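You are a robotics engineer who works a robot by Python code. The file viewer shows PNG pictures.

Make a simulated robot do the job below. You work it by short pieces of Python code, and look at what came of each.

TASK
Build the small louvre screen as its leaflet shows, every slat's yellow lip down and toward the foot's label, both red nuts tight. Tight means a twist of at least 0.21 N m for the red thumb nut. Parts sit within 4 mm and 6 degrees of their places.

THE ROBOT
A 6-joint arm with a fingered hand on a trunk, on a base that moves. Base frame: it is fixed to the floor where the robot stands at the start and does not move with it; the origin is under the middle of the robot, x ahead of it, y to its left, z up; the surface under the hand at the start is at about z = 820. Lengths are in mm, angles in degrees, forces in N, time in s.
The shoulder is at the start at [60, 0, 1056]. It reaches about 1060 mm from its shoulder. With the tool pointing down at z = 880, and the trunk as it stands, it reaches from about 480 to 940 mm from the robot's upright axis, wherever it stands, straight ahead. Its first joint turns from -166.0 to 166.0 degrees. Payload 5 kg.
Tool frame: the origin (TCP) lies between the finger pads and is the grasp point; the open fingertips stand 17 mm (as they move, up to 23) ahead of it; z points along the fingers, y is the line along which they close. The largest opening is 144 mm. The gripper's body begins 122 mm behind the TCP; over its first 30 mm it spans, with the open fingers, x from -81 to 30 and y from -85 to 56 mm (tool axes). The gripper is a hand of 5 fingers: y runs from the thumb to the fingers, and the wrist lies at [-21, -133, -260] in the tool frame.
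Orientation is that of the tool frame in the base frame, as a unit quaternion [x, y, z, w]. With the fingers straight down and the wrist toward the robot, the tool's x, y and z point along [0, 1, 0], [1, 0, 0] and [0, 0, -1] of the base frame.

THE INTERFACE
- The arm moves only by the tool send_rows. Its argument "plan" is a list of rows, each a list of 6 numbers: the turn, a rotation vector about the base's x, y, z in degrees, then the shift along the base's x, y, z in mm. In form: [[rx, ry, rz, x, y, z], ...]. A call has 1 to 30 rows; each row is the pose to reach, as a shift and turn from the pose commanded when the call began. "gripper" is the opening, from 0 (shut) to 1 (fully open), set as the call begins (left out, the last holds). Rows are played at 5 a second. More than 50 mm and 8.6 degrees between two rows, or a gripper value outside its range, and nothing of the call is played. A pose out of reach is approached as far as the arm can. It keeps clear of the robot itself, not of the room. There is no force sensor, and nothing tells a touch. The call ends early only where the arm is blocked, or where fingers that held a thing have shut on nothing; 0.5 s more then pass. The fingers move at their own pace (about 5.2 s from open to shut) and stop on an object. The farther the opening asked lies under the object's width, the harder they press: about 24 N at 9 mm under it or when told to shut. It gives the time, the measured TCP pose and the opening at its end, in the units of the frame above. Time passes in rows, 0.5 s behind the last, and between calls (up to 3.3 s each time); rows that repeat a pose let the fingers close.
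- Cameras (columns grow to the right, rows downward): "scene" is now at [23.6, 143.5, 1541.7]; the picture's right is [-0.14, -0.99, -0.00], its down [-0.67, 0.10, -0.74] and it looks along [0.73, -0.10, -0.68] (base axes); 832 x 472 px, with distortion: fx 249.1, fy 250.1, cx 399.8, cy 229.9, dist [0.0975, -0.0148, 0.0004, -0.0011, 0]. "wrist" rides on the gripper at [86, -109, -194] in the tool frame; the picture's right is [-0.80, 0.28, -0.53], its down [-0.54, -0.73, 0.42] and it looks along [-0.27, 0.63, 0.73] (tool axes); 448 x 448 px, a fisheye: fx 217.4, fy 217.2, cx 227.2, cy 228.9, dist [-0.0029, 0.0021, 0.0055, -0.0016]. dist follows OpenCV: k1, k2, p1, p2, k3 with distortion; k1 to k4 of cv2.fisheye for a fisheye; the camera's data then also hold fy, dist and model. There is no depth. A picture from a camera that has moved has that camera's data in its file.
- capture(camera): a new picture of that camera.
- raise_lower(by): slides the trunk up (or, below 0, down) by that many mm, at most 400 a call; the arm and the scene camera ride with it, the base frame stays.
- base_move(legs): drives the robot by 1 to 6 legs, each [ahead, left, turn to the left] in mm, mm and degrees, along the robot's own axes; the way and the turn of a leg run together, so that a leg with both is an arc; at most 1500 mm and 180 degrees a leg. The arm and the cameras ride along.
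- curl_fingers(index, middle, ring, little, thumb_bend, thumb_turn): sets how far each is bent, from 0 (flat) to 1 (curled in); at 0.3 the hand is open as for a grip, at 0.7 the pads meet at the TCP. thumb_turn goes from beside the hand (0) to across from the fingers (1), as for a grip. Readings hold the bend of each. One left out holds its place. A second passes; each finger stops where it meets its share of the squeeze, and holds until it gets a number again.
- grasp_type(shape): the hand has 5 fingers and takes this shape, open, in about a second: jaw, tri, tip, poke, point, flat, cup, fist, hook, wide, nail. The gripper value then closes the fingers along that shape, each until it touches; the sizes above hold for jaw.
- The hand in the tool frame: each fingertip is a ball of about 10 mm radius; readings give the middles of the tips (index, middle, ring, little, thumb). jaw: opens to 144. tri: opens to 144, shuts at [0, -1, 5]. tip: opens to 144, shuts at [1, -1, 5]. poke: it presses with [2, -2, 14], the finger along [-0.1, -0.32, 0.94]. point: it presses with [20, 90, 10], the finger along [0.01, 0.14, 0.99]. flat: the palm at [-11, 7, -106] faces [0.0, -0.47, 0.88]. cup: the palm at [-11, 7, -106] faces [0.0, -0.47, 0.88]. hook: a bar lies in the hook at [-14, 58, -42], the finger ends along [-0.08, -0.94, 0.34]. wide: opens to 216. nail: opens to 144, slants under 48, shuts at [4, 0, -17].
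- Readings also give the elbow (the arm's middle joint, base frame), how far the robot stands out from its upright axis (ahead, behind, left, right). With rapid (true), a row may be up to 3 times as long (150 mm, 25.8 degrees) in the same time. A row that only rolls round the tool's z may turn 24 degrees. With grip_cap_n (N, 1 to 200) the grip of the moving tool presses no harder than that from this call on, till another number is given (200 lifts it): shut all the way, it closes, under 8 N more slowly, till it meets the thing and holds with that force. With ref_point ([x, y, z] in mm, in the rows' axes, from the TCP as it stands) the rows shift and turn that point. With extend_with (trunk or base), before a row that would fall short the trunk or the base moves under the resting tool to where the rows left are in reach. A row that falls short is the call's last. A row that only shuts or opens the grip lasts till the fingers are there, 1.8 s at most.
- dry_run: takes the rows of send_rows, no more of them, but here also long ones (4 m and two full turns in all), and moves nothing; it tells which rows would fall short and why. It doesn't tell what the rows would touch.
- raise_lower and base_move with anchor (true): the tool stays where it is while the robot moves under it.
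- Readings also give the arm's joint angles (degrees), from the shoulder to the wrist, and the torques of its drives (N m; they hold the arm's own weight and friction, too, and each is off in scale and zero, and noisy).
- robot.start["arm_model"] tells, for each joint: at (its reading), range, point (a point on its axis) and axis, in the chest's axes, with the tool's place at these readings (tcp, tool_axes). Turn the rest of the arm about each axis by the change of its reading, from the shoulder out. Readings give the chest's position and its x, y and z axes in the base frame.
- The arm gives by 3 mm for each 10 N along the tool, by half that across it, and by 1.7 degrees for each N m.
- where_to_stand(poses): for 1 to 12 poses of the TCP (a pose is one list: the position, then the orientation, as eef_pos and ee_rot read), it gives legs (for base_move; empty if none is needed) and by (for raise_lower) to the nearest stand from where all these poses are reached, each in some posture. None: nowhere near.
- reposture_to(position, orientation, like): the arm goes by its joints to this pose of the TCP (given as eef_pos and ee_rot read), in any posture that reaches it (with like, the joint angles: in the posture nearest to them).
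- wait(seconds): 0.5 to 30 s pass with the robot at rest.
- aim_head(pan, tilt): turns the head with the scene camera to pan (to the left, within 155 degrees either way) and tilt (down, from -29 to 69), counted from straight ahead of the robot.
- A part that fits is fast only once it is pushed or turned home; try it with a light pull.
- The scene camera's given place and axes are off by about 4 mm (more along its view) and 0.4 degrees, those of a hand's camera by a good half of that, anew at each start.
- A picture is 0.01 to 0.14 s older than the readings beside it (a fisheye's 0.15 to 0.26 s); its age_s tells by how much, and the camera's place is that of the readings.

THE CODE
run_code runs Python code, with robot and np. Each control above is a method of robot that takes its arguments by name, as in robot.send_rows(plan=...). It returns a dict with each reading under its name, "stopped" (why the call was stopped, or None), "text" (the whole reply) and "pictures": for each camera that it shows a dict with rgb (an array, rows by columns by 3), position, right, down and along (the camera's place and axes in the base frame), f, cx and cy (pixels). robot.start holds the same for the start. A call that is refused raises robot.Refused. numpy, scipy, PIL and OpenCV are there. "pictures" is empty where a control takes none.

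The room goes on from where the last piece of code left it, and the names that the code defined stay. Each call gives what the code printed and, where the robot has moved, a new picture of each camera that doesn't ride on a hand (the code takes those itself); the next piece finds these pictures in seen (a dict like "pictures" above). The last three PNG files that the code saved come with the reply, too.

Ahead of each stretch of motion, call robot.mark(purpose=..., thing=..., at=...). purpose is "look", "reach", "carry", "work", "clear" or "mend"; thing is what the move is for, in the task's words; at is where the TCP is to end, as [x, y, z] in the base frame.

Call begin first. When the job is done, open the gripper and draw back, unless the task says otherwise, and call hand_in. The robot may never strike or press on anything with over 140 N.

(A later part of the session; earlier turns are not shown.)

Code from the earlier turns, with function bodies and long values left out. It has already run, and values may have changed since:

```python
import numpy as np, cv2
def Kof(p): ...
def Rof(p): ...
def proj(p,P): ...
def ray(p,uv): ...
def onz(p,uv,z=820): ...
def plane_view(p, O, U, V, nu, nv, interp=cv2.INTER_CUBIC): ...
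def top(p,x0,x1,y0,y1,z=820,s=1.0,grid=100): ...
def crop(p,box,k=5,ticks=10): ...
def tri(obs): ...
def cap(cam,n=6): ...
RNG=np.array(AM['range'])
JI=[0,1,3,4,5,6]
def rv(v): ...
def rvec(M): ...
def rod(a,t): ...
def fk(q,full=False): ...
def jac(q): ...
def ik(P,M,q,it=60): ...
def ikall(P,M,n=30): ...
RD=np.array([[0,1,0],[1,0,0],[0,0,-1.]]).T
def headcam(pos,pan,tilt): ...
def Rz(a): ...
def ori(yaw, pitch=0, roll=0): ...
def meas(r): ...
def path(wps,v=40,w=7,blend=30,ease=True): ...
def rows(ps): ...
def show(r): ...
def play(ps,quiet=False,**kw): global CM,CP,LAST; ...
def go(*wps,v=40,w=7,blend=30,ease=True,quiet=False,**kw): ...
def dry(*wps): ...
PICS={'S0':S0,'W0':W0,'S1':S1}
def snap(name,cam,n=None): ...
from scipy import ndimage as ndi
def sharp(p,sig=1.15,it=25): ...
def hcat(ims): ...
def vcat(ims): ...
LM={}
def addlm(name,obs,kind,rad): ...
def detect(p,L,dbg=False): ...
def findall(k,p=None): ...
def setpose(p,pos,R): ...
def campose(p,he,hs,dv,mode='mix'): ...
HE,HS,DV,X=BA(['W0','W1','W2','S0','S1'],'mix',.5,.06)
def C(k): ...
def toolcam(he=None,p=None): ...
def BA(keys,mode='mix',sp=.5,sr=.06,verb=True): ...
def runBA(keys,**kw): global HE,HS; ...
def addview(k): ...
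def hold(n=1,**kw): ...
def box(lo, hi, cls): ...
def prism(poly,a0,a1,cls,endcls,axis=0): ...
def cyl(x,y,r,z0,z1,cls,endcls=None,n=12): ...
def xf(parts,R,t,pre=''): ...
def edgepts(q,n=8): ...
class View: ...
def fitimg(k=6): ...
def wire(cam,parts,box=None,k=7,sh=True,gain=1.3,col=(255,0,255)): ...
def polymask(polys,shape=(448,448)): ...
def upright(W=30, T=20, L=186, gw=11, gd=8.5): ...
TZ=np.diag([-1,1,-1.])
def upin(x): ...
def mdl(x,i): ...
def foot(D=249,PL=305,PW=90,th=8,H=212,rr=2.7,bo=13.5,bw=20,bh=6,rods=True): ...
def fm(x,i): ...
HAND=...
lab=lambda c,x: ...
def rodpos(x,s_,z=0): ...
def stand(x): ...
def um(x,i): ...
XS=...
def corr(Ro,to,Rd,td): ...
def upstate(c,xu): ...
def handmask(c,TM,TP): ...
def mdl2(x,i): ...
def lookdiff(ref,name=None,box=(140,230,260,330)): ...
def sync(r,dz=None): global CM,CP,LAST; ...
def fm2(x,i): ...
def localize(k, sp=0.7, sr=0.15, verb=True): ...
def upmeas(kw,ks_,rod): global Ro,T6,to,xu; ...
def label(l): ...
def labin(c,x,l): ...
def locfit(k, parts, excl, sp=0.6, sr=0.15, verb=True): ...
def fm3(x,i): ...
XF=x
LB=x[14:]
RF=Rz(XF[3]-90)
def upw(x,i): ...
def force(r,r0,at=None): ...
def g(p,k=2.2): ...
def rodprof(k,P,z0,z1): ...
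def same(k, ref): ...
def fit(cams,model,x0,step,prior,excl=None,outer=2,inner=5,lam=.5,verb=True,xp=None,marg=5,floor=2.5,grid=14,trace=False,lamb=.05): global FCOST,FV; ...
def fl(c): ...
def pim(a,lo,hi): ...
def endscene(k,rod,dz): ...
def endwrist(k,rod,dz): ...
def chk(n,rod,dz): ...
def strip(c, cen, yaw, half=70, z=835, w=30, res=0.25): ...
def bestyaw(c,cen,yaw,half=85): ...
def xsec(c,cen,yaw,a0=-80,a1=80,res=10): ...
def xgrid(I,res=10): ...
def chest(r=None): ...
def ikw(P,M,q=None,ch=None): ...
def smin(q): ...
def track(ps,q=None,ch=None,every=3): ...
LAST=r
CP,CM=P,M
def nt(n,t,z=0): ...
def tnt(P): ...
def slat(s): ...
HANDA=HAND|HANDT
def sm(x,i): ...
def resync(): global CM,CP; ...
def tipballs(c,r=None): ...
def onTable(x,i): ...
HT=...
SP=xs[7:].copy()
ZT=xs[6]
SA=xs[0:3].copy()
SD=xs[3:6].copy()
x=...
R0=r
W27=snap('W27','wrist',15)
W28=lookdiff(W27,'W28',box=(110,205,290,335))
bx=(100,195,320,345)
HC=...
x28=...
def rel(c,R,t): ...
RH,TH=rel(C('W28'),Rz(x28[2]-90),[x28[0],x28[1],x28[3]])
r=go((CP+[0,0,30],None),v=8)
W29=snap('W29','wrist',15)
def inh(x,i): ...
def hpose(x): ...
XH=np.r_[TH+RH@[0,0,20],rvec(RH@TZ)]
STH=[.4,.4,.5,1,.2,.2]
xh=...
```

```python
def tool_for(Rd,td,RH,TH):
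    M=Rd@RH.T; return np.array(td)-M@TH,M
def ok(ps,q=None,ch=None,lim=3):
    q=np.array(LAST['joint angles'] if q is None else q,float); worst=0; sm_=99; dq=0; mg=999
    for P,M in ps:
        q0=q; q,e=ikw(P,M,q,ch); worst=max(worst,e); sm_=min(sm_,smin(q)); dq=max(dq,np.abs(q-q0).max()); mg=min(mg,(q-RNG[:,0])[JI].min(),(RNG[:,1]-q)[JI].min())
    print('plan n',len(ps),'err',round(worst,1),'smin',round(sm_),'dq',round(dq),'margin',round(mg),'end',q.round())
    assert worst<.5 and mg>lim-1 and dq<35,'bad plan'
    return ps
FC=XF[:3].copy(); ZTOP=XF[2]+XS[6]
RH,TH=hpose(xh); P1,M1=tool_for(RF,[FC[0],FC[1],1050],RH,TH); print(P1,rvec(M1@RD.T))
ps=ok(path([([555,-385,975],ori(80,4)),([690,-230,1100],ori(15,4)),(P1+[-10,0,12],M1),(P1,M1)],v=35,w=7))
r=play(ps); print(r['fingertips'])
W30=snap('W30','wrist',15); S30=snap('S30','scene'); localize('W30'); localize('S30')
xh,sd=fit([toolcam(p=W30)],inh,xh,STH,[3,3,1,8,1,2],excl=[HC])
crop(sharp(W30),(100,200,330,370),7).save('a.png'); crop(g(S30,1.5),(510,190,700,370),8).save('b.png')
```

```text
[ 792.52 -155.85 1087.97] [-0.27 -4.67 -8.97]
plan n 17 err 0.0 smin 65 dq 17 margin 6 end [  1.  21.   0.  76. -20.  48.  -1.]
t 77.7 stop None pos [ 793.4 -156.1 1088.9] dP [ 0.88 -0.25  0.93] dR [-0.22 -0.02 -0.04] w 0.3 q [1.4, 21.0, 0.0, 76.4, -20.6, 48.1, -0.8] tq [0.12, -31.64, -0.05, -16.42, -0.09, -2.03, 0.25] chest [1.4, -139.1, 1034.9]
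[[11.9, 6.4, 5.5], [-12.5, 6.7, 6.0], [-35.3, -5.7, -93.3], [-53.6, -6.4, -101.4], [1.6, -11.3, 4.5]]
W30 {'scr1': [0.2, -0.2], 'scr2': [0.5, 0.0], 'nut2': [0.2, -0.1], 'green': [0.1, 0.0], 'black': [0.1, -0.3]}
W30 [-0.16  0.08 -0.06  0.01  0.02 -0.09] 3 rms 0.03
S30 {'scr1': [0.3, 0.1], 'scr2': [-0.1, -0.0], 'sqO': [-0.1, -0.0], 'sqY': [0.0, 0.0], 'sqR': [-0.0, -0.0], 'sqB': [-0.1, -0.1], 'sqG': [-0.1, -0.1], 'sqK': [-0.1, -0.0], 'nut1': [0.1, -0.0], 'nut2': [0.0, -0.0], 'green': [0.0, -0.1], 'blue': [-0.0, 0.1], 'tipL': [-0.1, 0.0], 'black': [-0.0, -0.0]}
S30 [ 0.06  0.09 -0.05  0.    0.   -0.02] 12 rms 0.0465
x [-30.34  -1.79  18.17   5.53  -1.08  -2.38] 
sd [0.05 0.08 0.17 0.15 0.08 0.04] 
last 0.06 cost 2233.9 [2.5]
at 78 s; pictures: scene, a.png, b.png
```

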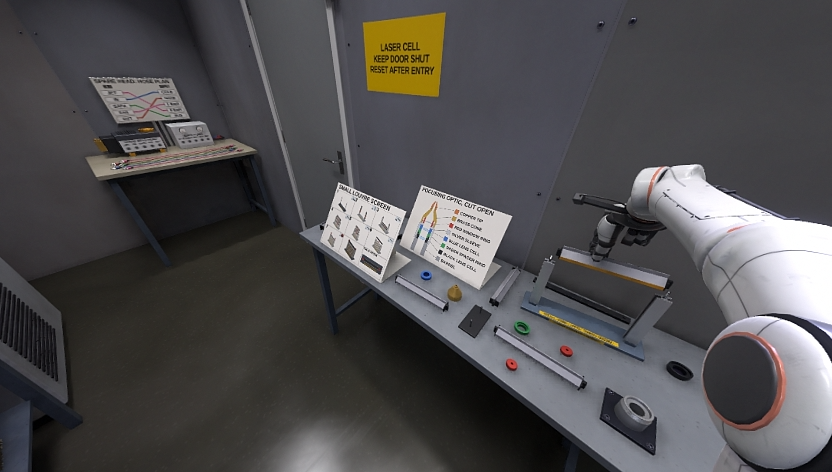

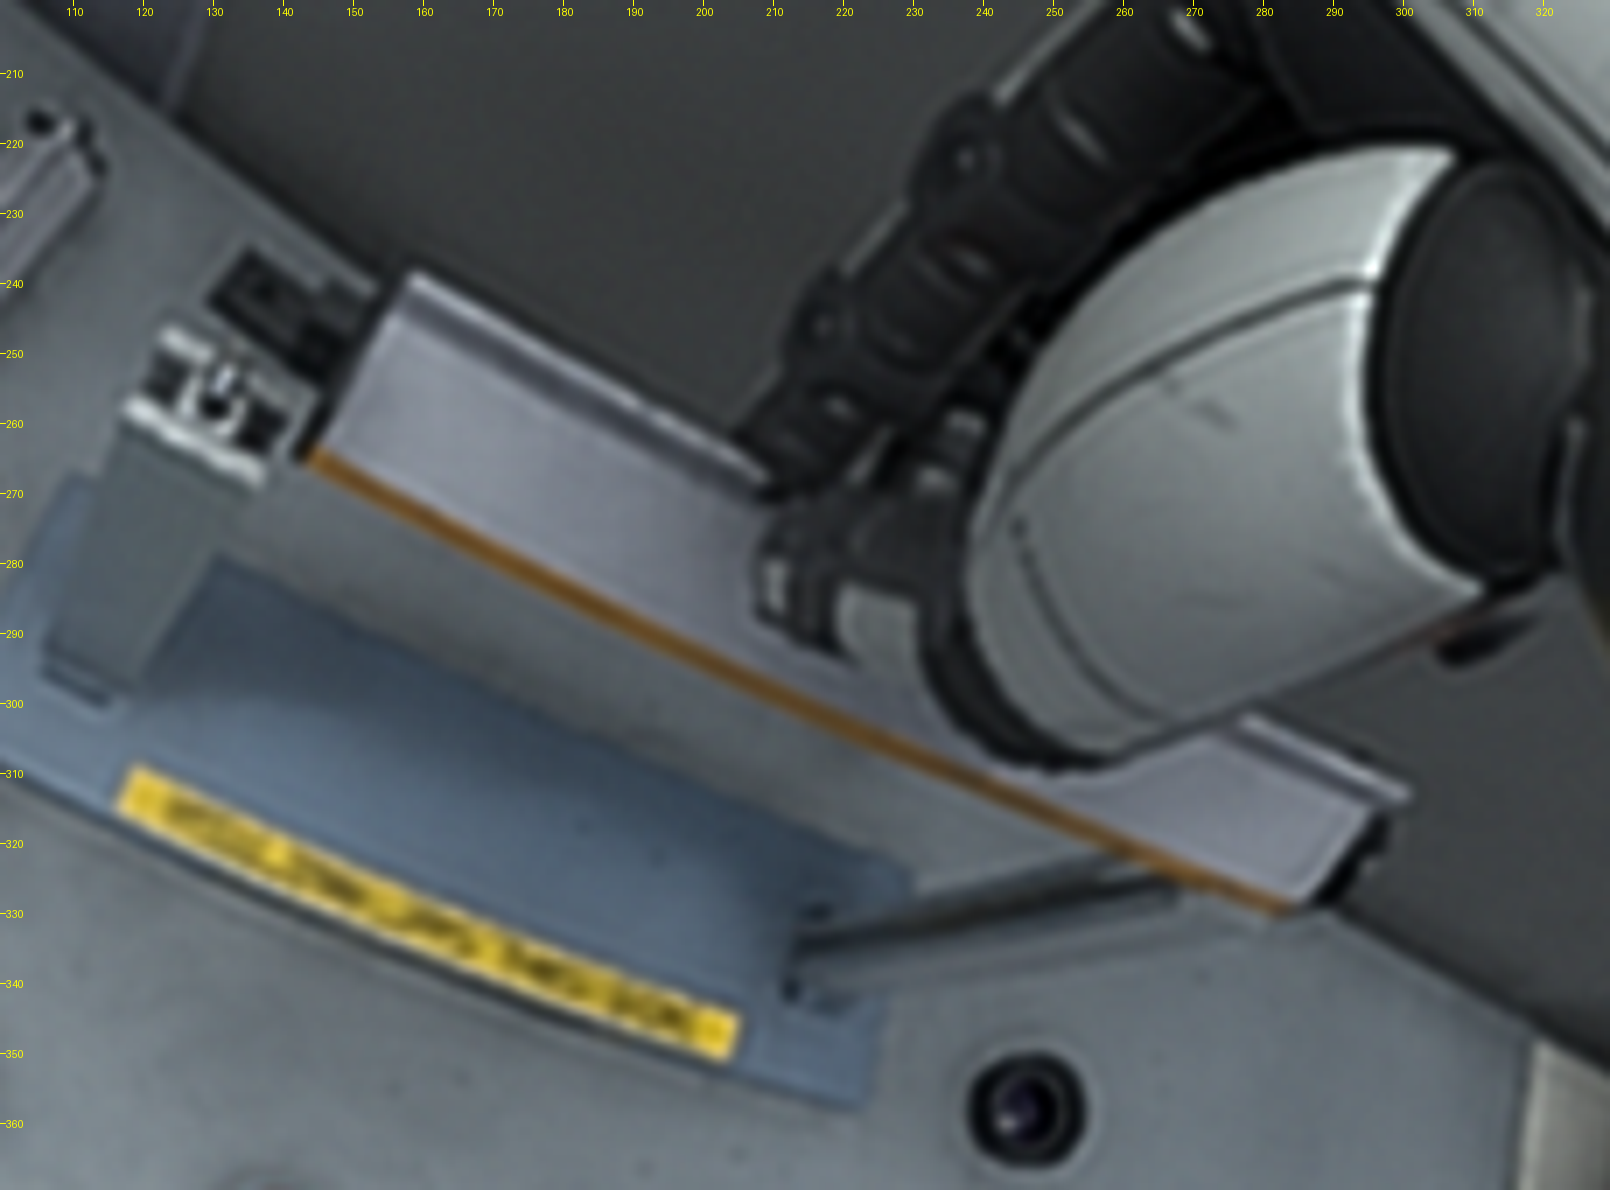

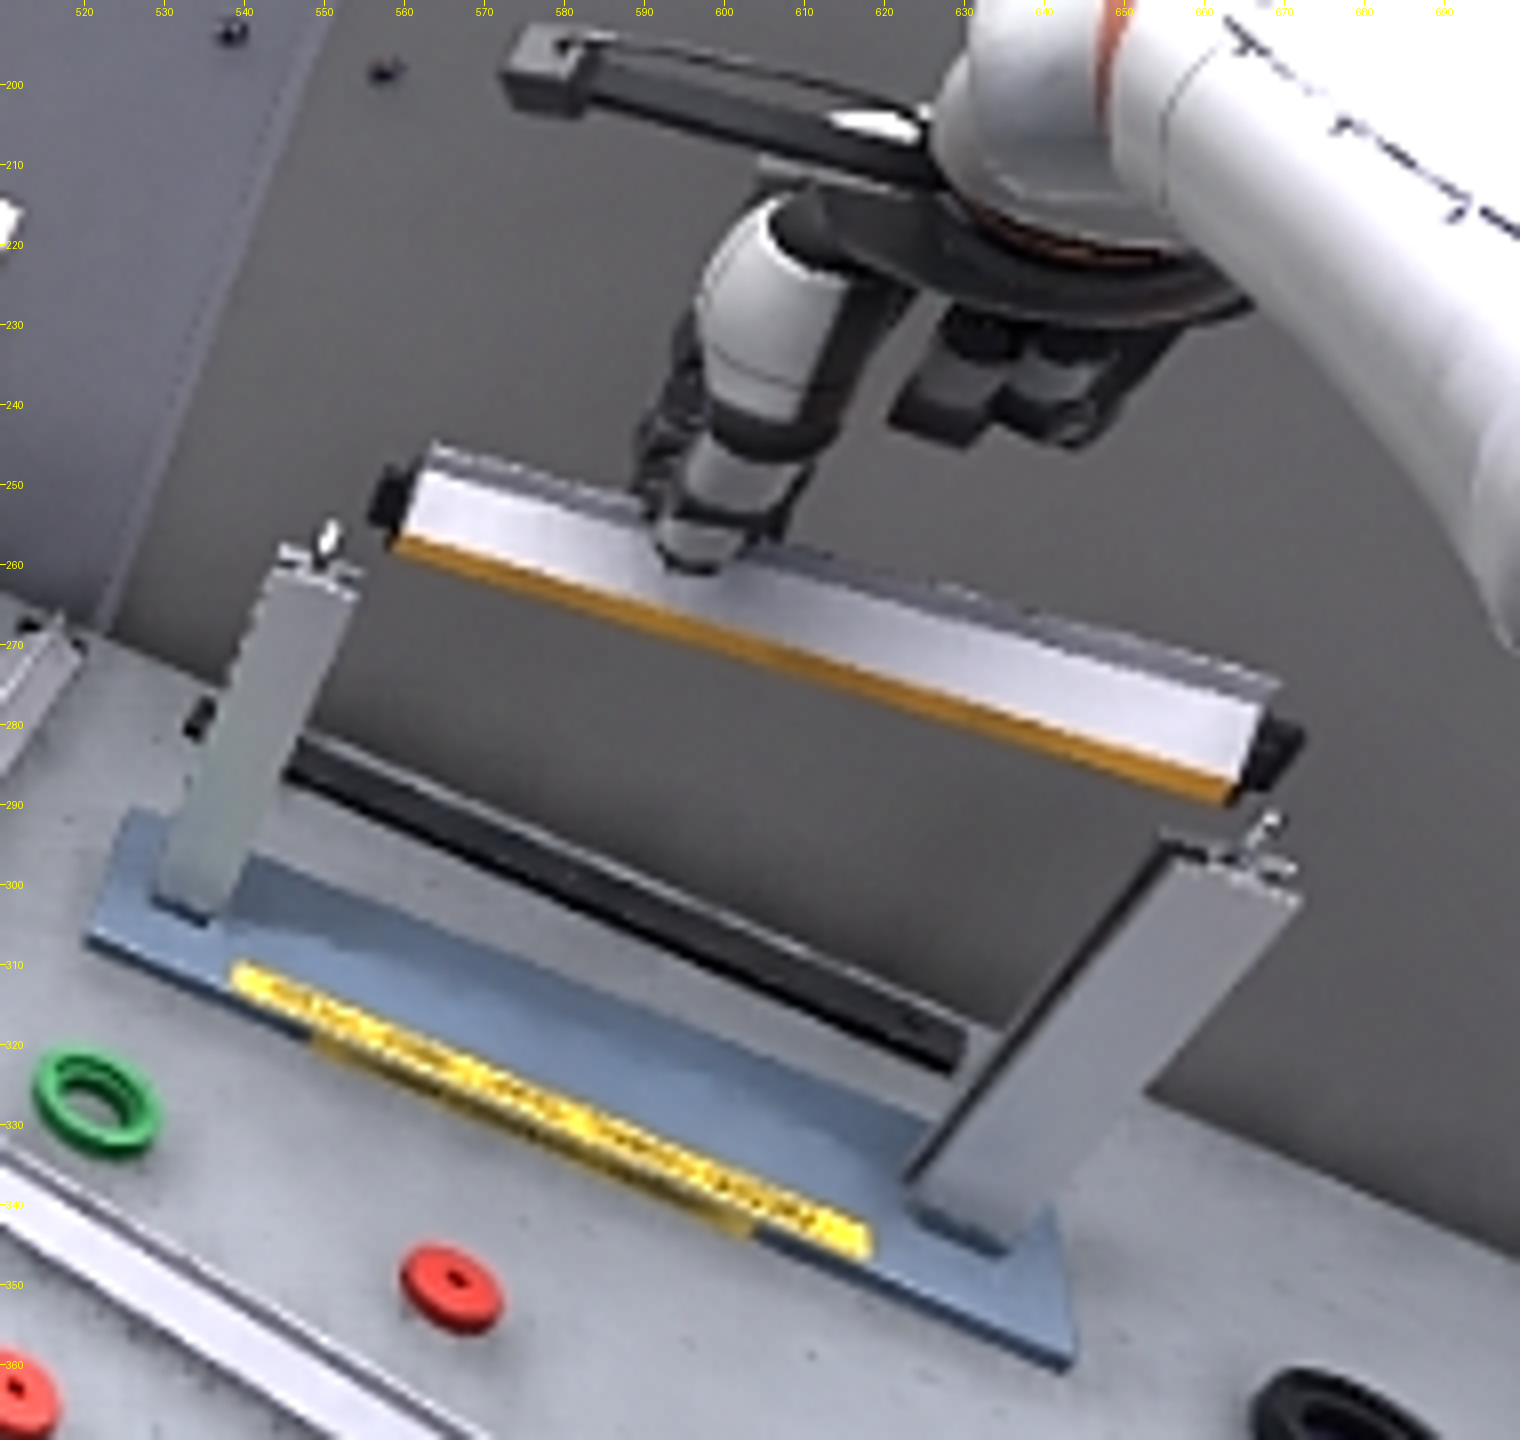

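```python
def frame(x,ups=True):
    R=Rz(x[3]-90); ps=xf(foot(*x[4:13],rods=False)+label(x[14:18]),R,x[:3])
    for s_,nm in((-1,'u'),(1,'v')):
        ps+=xf(upright(*XS[4:9])[:3],R,rodpos(x,s_,XS[6]+x[13]),nm)+xf([cyl(0,0,2.3,XS[6],195,'rod'),cyl(0,0,1.8,195,208,'tip')],R,rodpos(x,s_,0),nm)
    return ps
def silh(c,parts,grow=3):
    m=np.zeros(c['rgb'].shape[:2],np.uint8)
    for q in parts:
        V=q['V']; n=len(V)//2
        if np.linalg.norm(V[0]-V[n])>100:
            for f in np.linspace(0,1,13)[:-1]:
                u=proj(c,np.vstack([V[:n]+(V[n:]-V[:n])*g_ for g_ in(f,f+1/12)])); cv2.fillConvexPoly(m,cv2.convexHull(u.round().astype(np.int32)),1)
        else: cv2.fillConvexPoly(m,cv2.convexHull(proj(c,V).round().astype(np.int32)),1)
    return ndi.binary_dilation(m>0,iterations=grow)
def ballmask(c,P,rad):
    m=np.zeros(c['rgb'].shape[:2],np.uint8); a=np.linspace(0,2*np.pi,12,endpoint=False); us=[]
    for p,r_ in zip(P,rad):
        d=p-c['position']; d/=np.linalg.norm(d); U=np.cross(d,[0,0,1.]); U/=np.linalg.norm(U); V=np.cross(d,U); us.append(proj(c,p+r_*(np.cos(a)[:,None]*U+np.sin(a)[:,None]*V)))
    for u,v in zip(us[:-1],us[1:]):
        w=np.vstack([u,v]); w=w[w[:,0]>-1e3]
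        if len(w)>2: cv2.fillConvexPoly(m,cv2.convexHull(w.round().astype(np.int32)),1)
    return m>0
def handS(c,TM,TP,w=0):
    f=lambda L:np.array(L,float)@TM.T+TP
    return ballmask(c,f([[0,-10-w,3],[0,-25-w,-25],[0,-45,-70],[-5,-45,-130]]),[15,18,26,34])|ballmask(c,f([[12,8+w,5],[14,30+w,-20],[16,42,-50],[10,20,-120]]),[14,15,17,22])|ballmask(c,f([[-12,8+w,5],[-12,30+w,-20],[-12,42,-50],[-15,20,-120]]),[14,15,17,22])|ballmask(c,f([[-45,10,-90],[-25,-20,-140],[-20,-133,-260]]),[38,62,62])
ks=['W30','S30','S26','W24']; localize('W24'); cams=[C(k) for k in ks]; cw=cams[0]
def worldslat(c,xh): R,t=hpose(xh); return xf(slat(SP),c['TM']@R,c['TM']@t+c['TP'])
sw=worldslat(cw,xh)
ex=[HC|silh(cw,sw),handS(cams[1],cw['TM'],cw['TP'])|silh(cams[1],sw),False,HAND]; ex=[e|labin(c,XF,LB) for c,e in zip(cams,ex)]
XF,sd=fit(cams,lambda x,i:frame(x),XF,[.5,.5,.5,.2,.8,1,1,1,1,.3,.7,1,.7,.7,.7,.7,1,.7],[2,2,2,1,1,3,3,1,0,0,0,0,0,1,2,2,3,2],excl=ex,inner=4,outer=1)
LB=XF[14:]; RF=Rz(XF[3]-90); FC=XF[:3].copy(); ZTOP=XF[2]+XS[6]+XF[13]; FP=frame(XF); RL=rodpos(XF,-1,XF[8]); RR=rodpos(XF,1,XF[8]); print(RL,RR,ZTOP)
for k,e in zip(ks[:2],ex): locfit(k,FP,e)
cw,cs=C('W30'),C('S30')
def sw6(x,i): return xf(slat(x[6:] if len(x)>6 else SP),RF@rv(x[3:6]),np.r_[FC[:2],ZTOP]+RF@(x[:3]+[0,0,20]+rv(x[3:6])@[0,0,-20]))
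def fromhand(c,xh):
    R,t=hpose(xh); R=c['TM']@R; t=c['TM']@t+c['TP']+R@[0,0,20]; return np.r_[RF.T@(t-np.r_[FC[:2],ZTOP])-[0,0,20],rvec(RF.T@R)]
x0=fromhand(cw,xh); print(x0)
items=[('A','S11'),('A','W10'),('A','W26'),('D','W25'),('D','W26')]
cams=[C(k) for n,k in items]+[cw,cs]; ex=[None,HANDA,HT,HT,HT,HC,handS(cs,cw['TM'],cw['TP'])]
def jm(x,i): return sm(x[:24],i) if i<5 else sw6(np.r_[x[24:],x[7:24]],0)
xj=np.r_[SA,SD,ZT,SP,x0]; xj[23]=6
xj,sd=fit(cams,jm,xj,[.5,.5,.2,.5,.5,.2,.5]+[.5]*17+[.4,.4,.4,1,.2,.2],[3,3,1,3,3,1,1]+[3,1,3,4,1,2,0,2,.3,3,3,3,3,3,3,0,2]+[3,3,3,8,2,2],excl=ex,outer=2,inner=4)
vcat([wire(cw,jm(xj,5)+FP,k=6),wire(cs,jm(xj,5)+FP,k=8)]).save('a.png')
```

```text
W24 [-0.51 -0.53 -2.56 -0.12  0.03 -0.09] 3 rms 0.12
x [ 786.5  -185.63  833.49   -5.67  249.36  308.9    90.26    9.39  207.88    2.36   12.23   22.59   10.73    0.04    0.18  -33.85  201.31   15.78] 
sd [0.04 0.02 0.05 0.01 0.04 0.24 0.12 0.15 0.   0.   0.   0.   0.   0.07 0.07 0.05 0.14 0.12] 
last 0.1 cost 13623.3 [2.5, 2.5, 2.5, 2.5]
[ 798.82  -61.56 1041.37] [ 774.19 -309.71 1041.37] 1017.9880314754304
W30 d [ 0.18 -0.18 -0.44  0.01  0.05 -0.07] -> [ 0.02 -0.1  -0.5   0.02  0.08 -0.15]
S30 d [ 0.72  0.36 -0.42  0.02  0.   -0.05] -> [ 0.78  0.45 -0.47  0.02  0.01 -0.07]
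[ 0.04  1.17 31.81 -0.85 -1.29 -1.26]
x [ 592.23  -78.25  166.56  549.11 -395.45   84.33  821.3   107.29    2.95   16.92   20.96    4.52    7.62    0.     20.98    1.08   27.35   36.65
   15.28   13.24   18.06    8.72    4.      8.73    0.07    1.12   31.36   -0.91   -1.04   -1.13] 
sd [0.03 0.03 0.02 0.04 0.03 0.02 0.11 0.03 0.06 0.07 0.14 0.06 0.06 0.   0.14 0.03 0.11 0.11 0.06 0.12 0.05 0.12 0.   0.12 0.03 0.05 0.11 0.14 0.03
 0.03] 
last 0.06 cost 11280.5 [2.9, 2.5, 3.1, 2.5, 2.5, 2.5, 2.5]
at 78 s; pictures: none, as the robot has not moved
```

```python
SP=xj[7:24].copy(); SA=xj[:3].copy(); ZT=xj[6]; X6=xj[24:].copy()
wire(cw,sw6(X6,0)+FP[-10:],box=(105,220,315,350),k=8).save('a.png'); wire(cs,sw6(X6,0)+FP[-10:],box=(535,235,685,315),k=12).save('b.png')
```

```text
at 78 s; pictures: a.png, b.png
```

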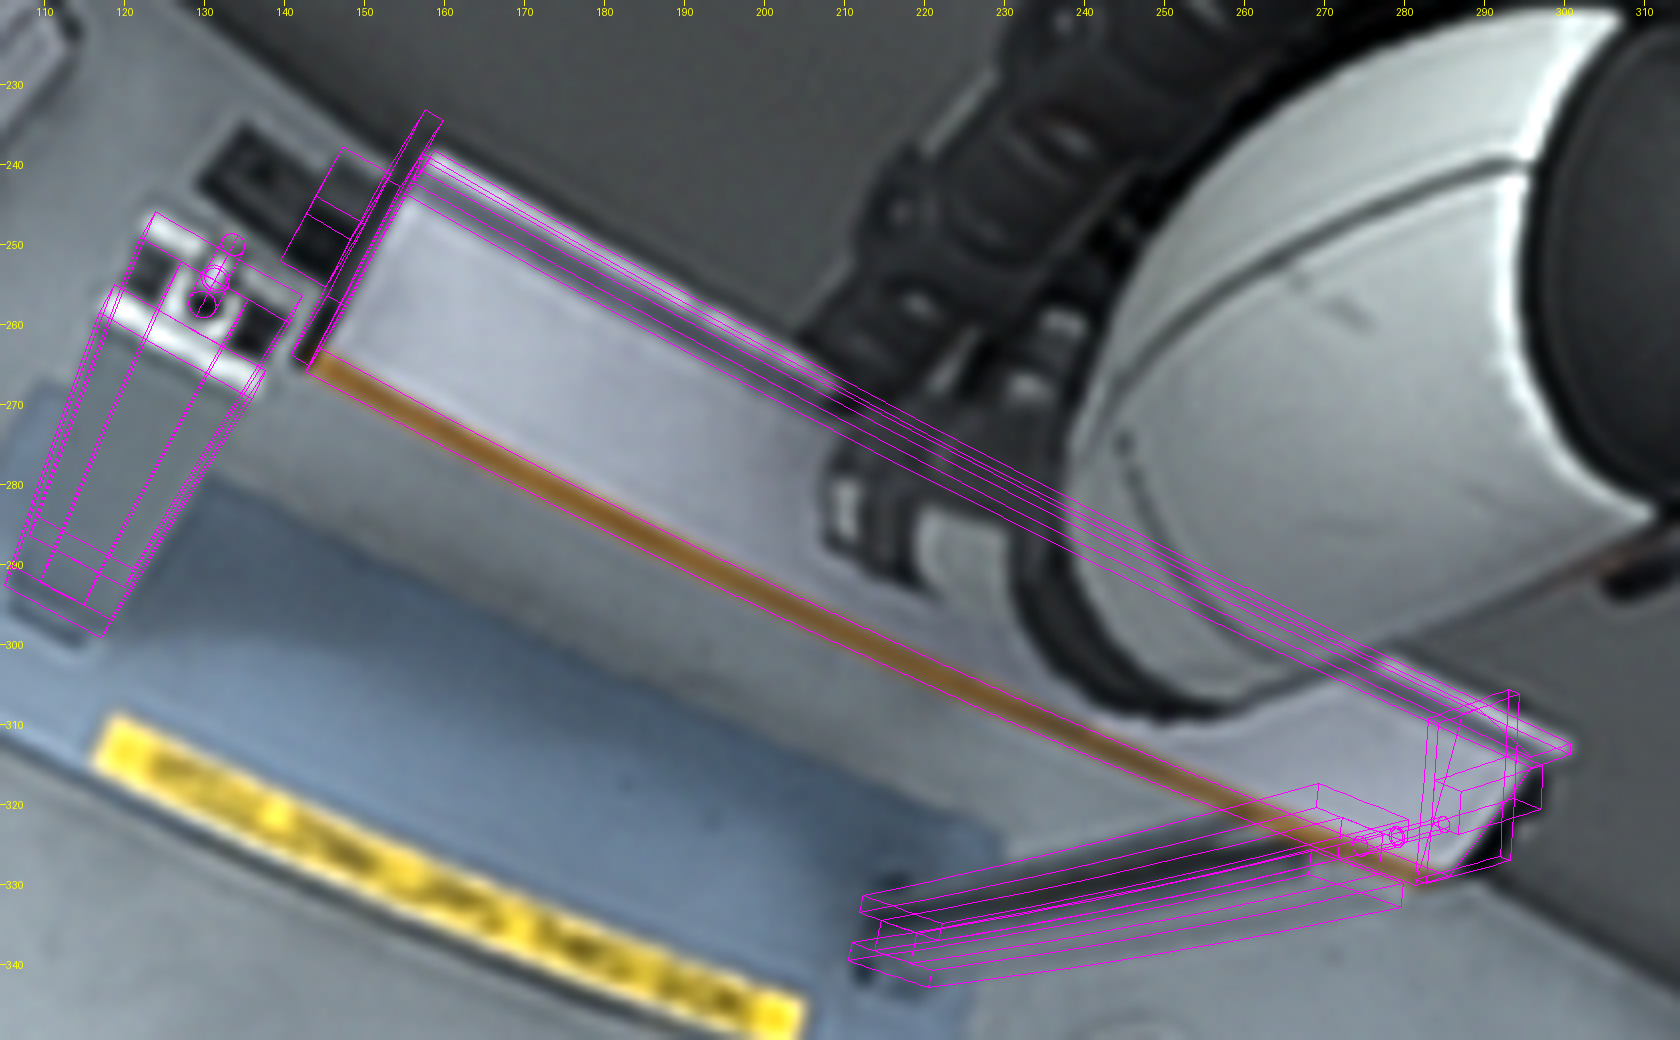

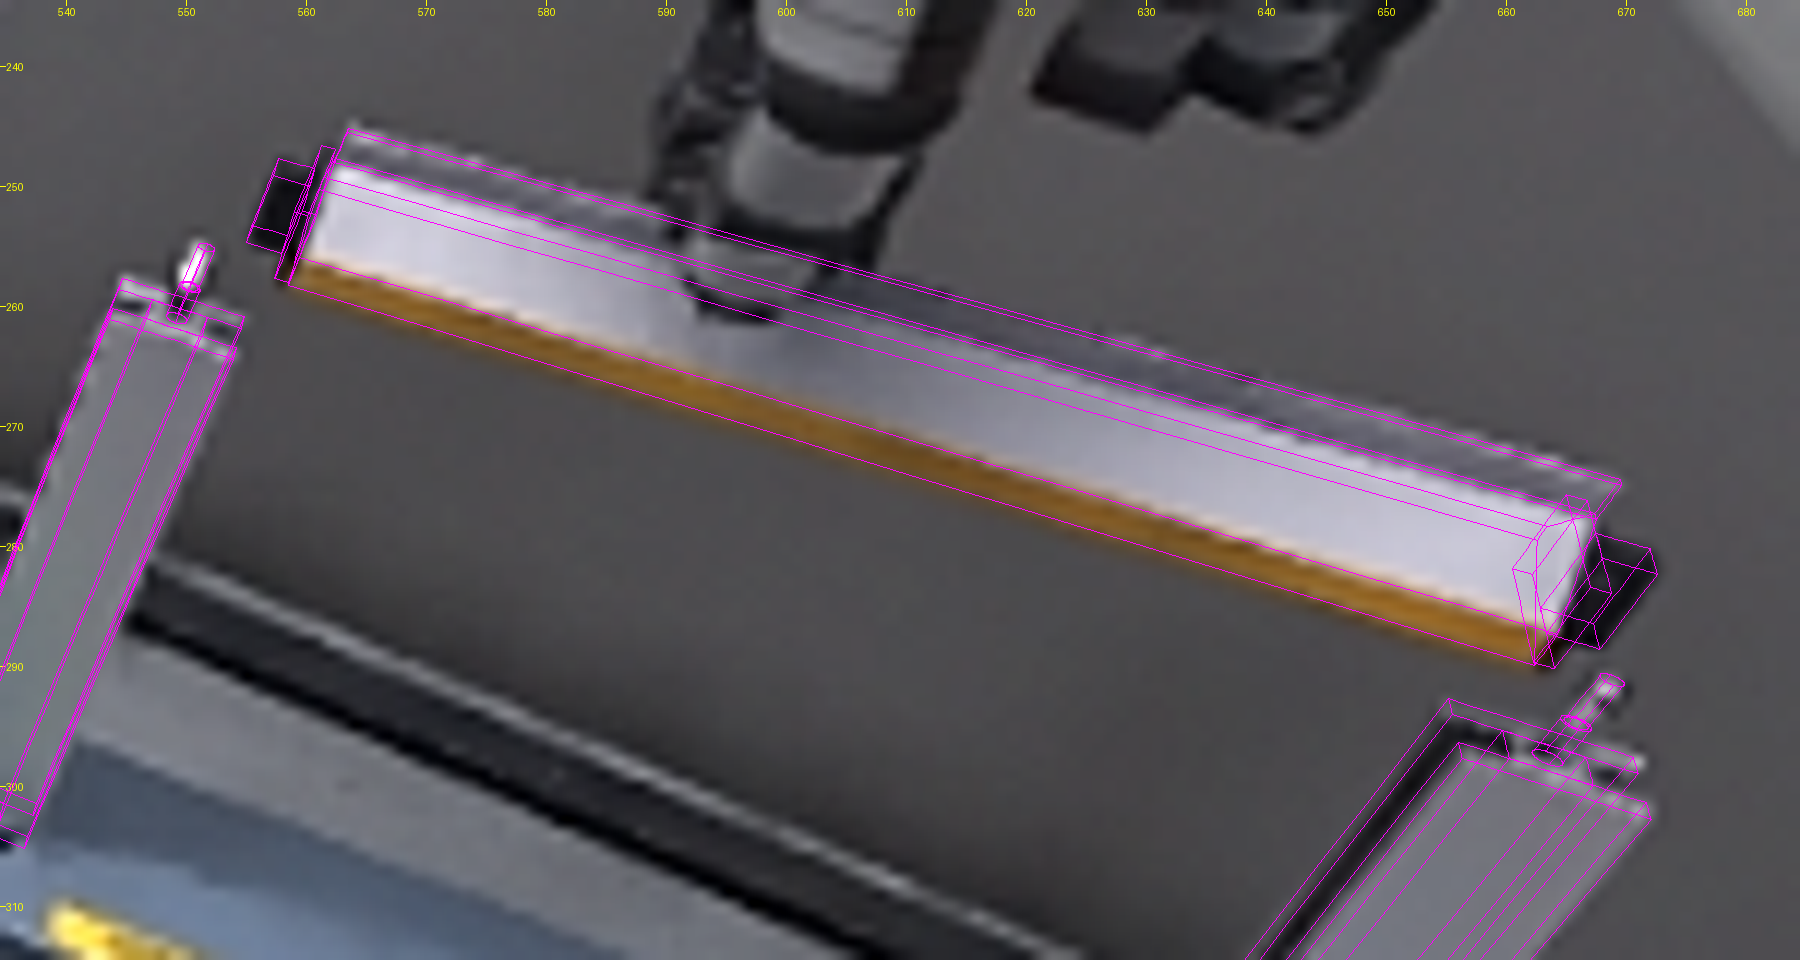

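```python
def slatpose(x): R=RF@rv(x[3:6]); return R,np.r_[FC[:2],ZTOP]+RF@(x[:3]+[0,0,20])+R@[0,0,-20]
def tohand(c,x):
    R,t=slatpose(x); RH,TH=rel(c,R,t); return np.r_[TH+RH@[0,0,20],rvec(RH@TZ)]
def ends(x):
    R,t=slatpose(x); return [RF.T@(t+R@[s_*114,0,0]-np.r_[FC[:2],ZTOP])-[s_*114,0,0] for s_ in(-1,1)]
NPIC=30; NS=0; PITCH=21.
def stack(n): return sum([xf(slat(SP),RF,FC+[0,0,PITCH*i]) for i in range(n)],[])
def quiet(f,*a,**k):
    import io,contextlib
    with contextlib.redirect_stdout(io.StringIO()): return f(*a,**k)
def both(nw=10):
    global NPIC
    NPIC+=1; kw,ks_='W%d'%NPIC,'S%d'%NPIC; snap(kw,'wrist',nw); snap(ks_,'scene',2)
    for k in(kw,ks_): quiet(localize,k)
    return kw,ks_
LM['tipL']['gone']=LM['tipR']['gone']=True
def mslat(keys=None,pic=True):
    global xh,X6
    kw,ks_=keys or both(); cw,cs=C(kw),C(ks_)
    xh,sd=fit([toolcam(p=PICS[kw])],inh,xh,STH,[3,3,.7,5,.7,3],excl=[HC],verb=False)
    sw=worldslat(cw,xh)+stack(NS); hs_=handS(cs,cw['TM'],cw['TP'])
    locfit(kw,FP,HC|silh(cw,sw)|labin(cw,XF,LB),verb=False); locfit(ks_,FP,hs_|silh(cs,sw,2)|labin(cs,XF,LB),verb=False); cw,cs=C(kw),C(ks_)
    up=[q for q in FP[-10:]]; x0=fromhand(cw,xh)
    X6,sd=fit([cw,cs],lambda x,i:sw6(x,i)+up,x0,[.4,.4,.4,1,.2,.2],[3,3,3,8,2,2],excl=[HC,hs_],verb=False); xh=tohand(cw,X6)
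    print(kw,'slat',X6,'ends',*ends(X6),'xh',xh,'dv',DV[kw])
    if pic:
        a=wire(cw,sw6(X6,0)[1:],k=5); b=wire(cs,sw6(X6,0)[1:],k=6); hcat([a,b]).save('a.png')
    return X6
def aim(z,x=None,off=(0,0),rot=(0,0,0)):
    Ro,to=slatpose(X6 if x is None else x); return corr(Ro,to,RF@rv(rot),np.r_[FC[:2],ZTOP+z]+RF@[off[0],off[1],0])
xh=tohand(cw,X6)
r=go(aim(24),aim(4),v=8,w=1,blend=3); R0=r
mslat()
```

```text
t 79.1 stop None pos [ 792.2 -156.1 1061.1] dP [ 1.7  -0.21 -0.09] dR [-0.22  0.18 -0.15] w 0.3 q [2.1, 20.5, 0.0, 81.1, -16.5, 42.0, -1.4] tq [0.16, -31.8, -0.02, -16.36, -0.08, -2.12, 0.28] chest [1.4, -139.1, 1034.9]
W31 slat [ 0.97  1.78  3.43 -1.36 -0.59 -0.35] ends [1.19 2.   2.25] [1.17 0.62 4.61] xh [-30.7   -1.4   20.22   6.57  -1.07  -2.22] dv [ 0.71 -0.79  0.67 -0.25  0.18 -0.33]
at 79 s; pictures: scene, a.png
```

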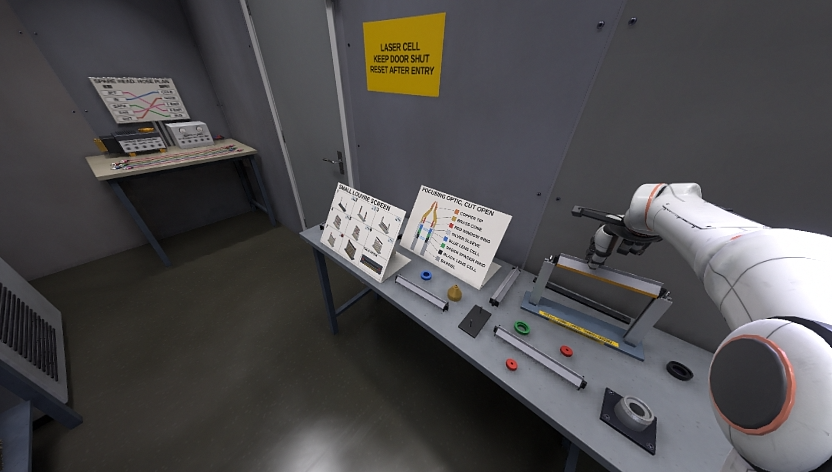

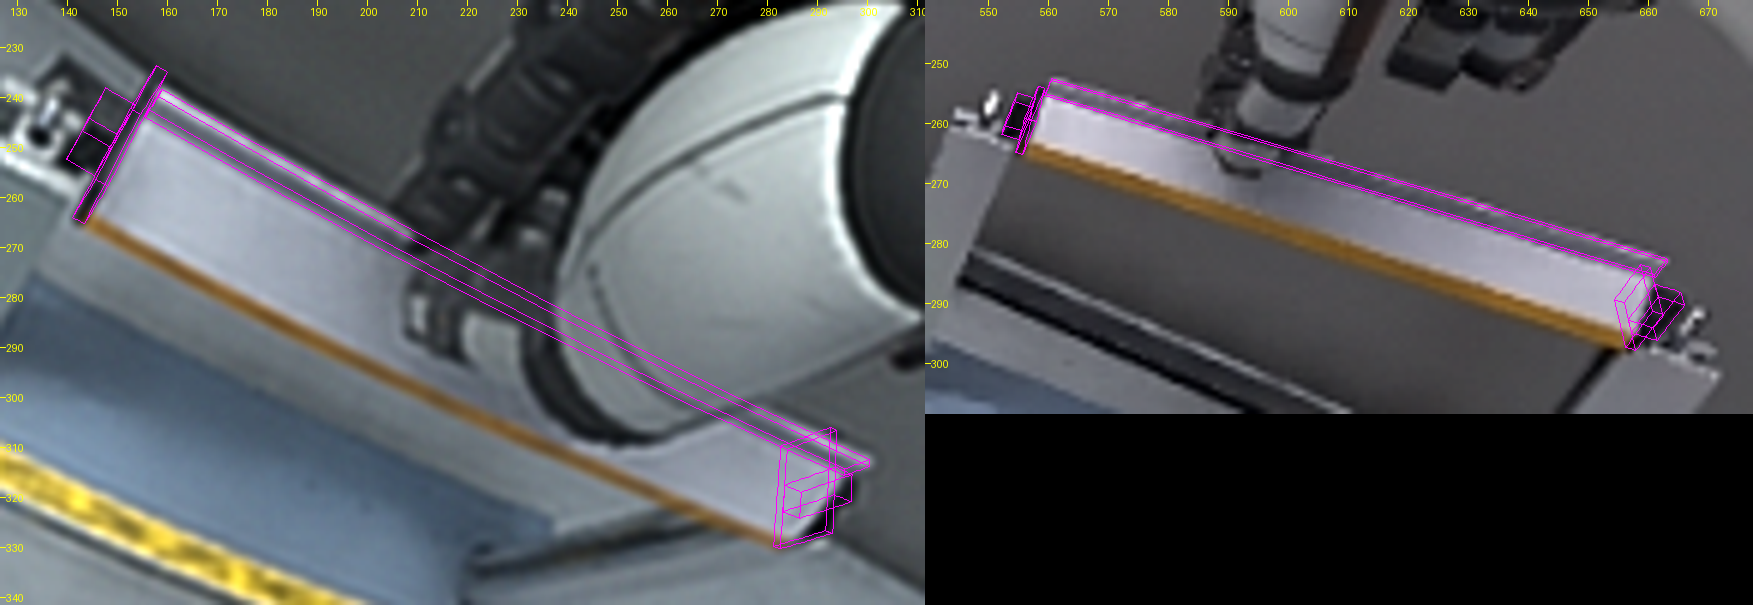

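```python
def endpics(kw,ks_,x,lines=True):
    cw,cs=C(kw),C(ks_); ps=sw6(x,0); ims=[]
    tops=[xf([box([-13.8,a,-.1],[13.8,b_,0],'t') for a,b_ in((-10.15,-4.75),(4.75,10.15))]+[box([-6.2,-4.75,-.1],[6.2,4.75,0],'t')],RF,np.r_[q[:2],ZTOP]) for q in(RL,RR)]
    for c,P,pp,h,k in((cw,RL,ps[2:4]+tops[0],22,10),(cs,RL,ps[2:4]+tops[0],11,20),(cw,RR,ps[4:]+tops[1],22,10),(cs,RR,ps[4:]+tops[1],14,16)):
        u=proj(c,np.r_[P[:2]*.94+FC[:2]*.06,ZTOP+5])[0].astype(int); bx=(u[0]-h,u[1]-h,u[0]+h,u[1]+h); bx=tuple(int(v) for v in bx)
        ims.append(vcat([crop(g(sharp(c) if c is cw else c,1.7),bx,k),wire(c,pp,box=bx,k=k,gain=1.7)]))
    hcat(ims).save('b.png')
endpics('W31','S31',X6); print(DV['S31'],C('S31')['position']-C('S30')['position'],rvec(Rof(C('S31')).T@Rof(C('S30'))))
```

```text
[ 0.66  0.39 -0.26  0.04  0.   -0.08] [-0.12 -0.06  0.21] [ 0.02 -0.   -0.01]
at 79 s; pictures: b.png
```

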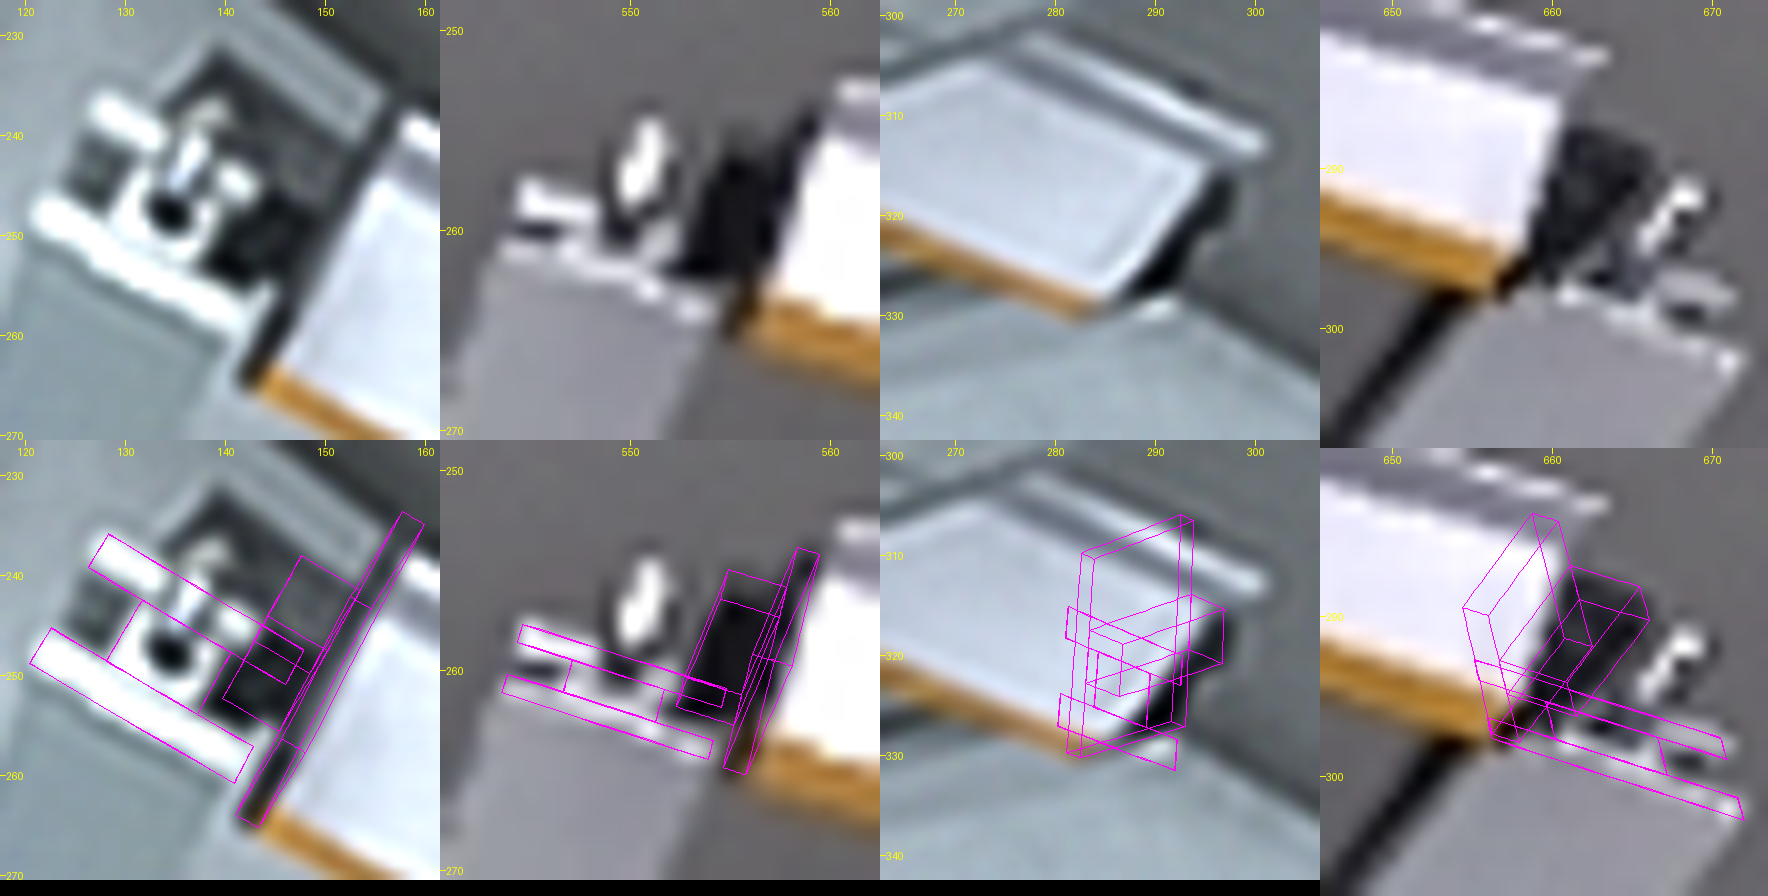

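```python
def ups(x,i=0):
    ps=[]
    for q,d,nm in((RL,x[:3],'u'),(RR,x[3:],'v')):
        R=RF@rv([-np.degrees(d[1]/184.5),np.degrees(d[0]/184.5),d[2]]); ps+=xf(upright(*XS[4:9])[:3],R,np.r_[q[:2],ZTOP]+RF@[d[0],d[1],0],nm)+xf([cyl(0,0,2.3,XS[6],195,'rod'),cyl(0,0,1.8,195,208,'tip')],RF,np.r_[q[:2],XF[2]],nm)
    return ps
locfit('S26',FP,labin(C('S26'),XF,LB),verb=False)
cw,cs=C('W30'),C('S30'); sw=sw6(xj[24:],0)
XU,sd=fit([cw,cs,C('S26')],ups,np.zeros(6),[.4,.4,1]*2,[1,1,2]*2,excl=[HC|silh(cw,sw),handS(cs,cw['TM'],cw['TP'])|silh(cs,sw,2),None])
```

```text
x [ 0.06  0.29  1.74  0.21  0.1  -0.69] 
sd [0.04 0.04 0.18 0.06 0.1  0.26] 
last 0.02 cost 5626.2 [2.5, 2.5, 2.5]
at 79 s; pictures: none, as the robot has not moved
```

```python
OFF=(0.1,0.3)
r=play([aim(3,off=OFF),aim(2,off=OFF),aim(0,off=OFF),aim(-2,off=OFF),aim(-4,off=OFF)]); print(force(r,R0))
mslat(); endpics('W32','S32',X6)
```

```text
t 80.4 stop None pos [ 788.7 -155.4 1054.5] dP [ 0.27 -0.38  0.45] dR [0.03 0.4  0.09] w 0.3 q [2.5, 19.5, 0.0, 84.1, -13.6, 38.1, -1.7] tq [-0.05, -31.23, -0.09, -16.12, 0.17, -2.12, 0.18] chest [1.3, -139.2, 1034.9]
[-0.24 -0.67  0.61]
W32 slat [-1.39 -0.4  -5.22  0.38  3.11  1.02] ends [-2.29 -2.33  0.98] [ -2.66   1.76 -11.37] xh [-30.08  -1.57  20.89   6.14   1.59  -2.79] dv [ 0.93 -0.19 -0.01 -0.16  0.16 -0.09]
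at 80 s; pictures: scene, a.png, b.png
```

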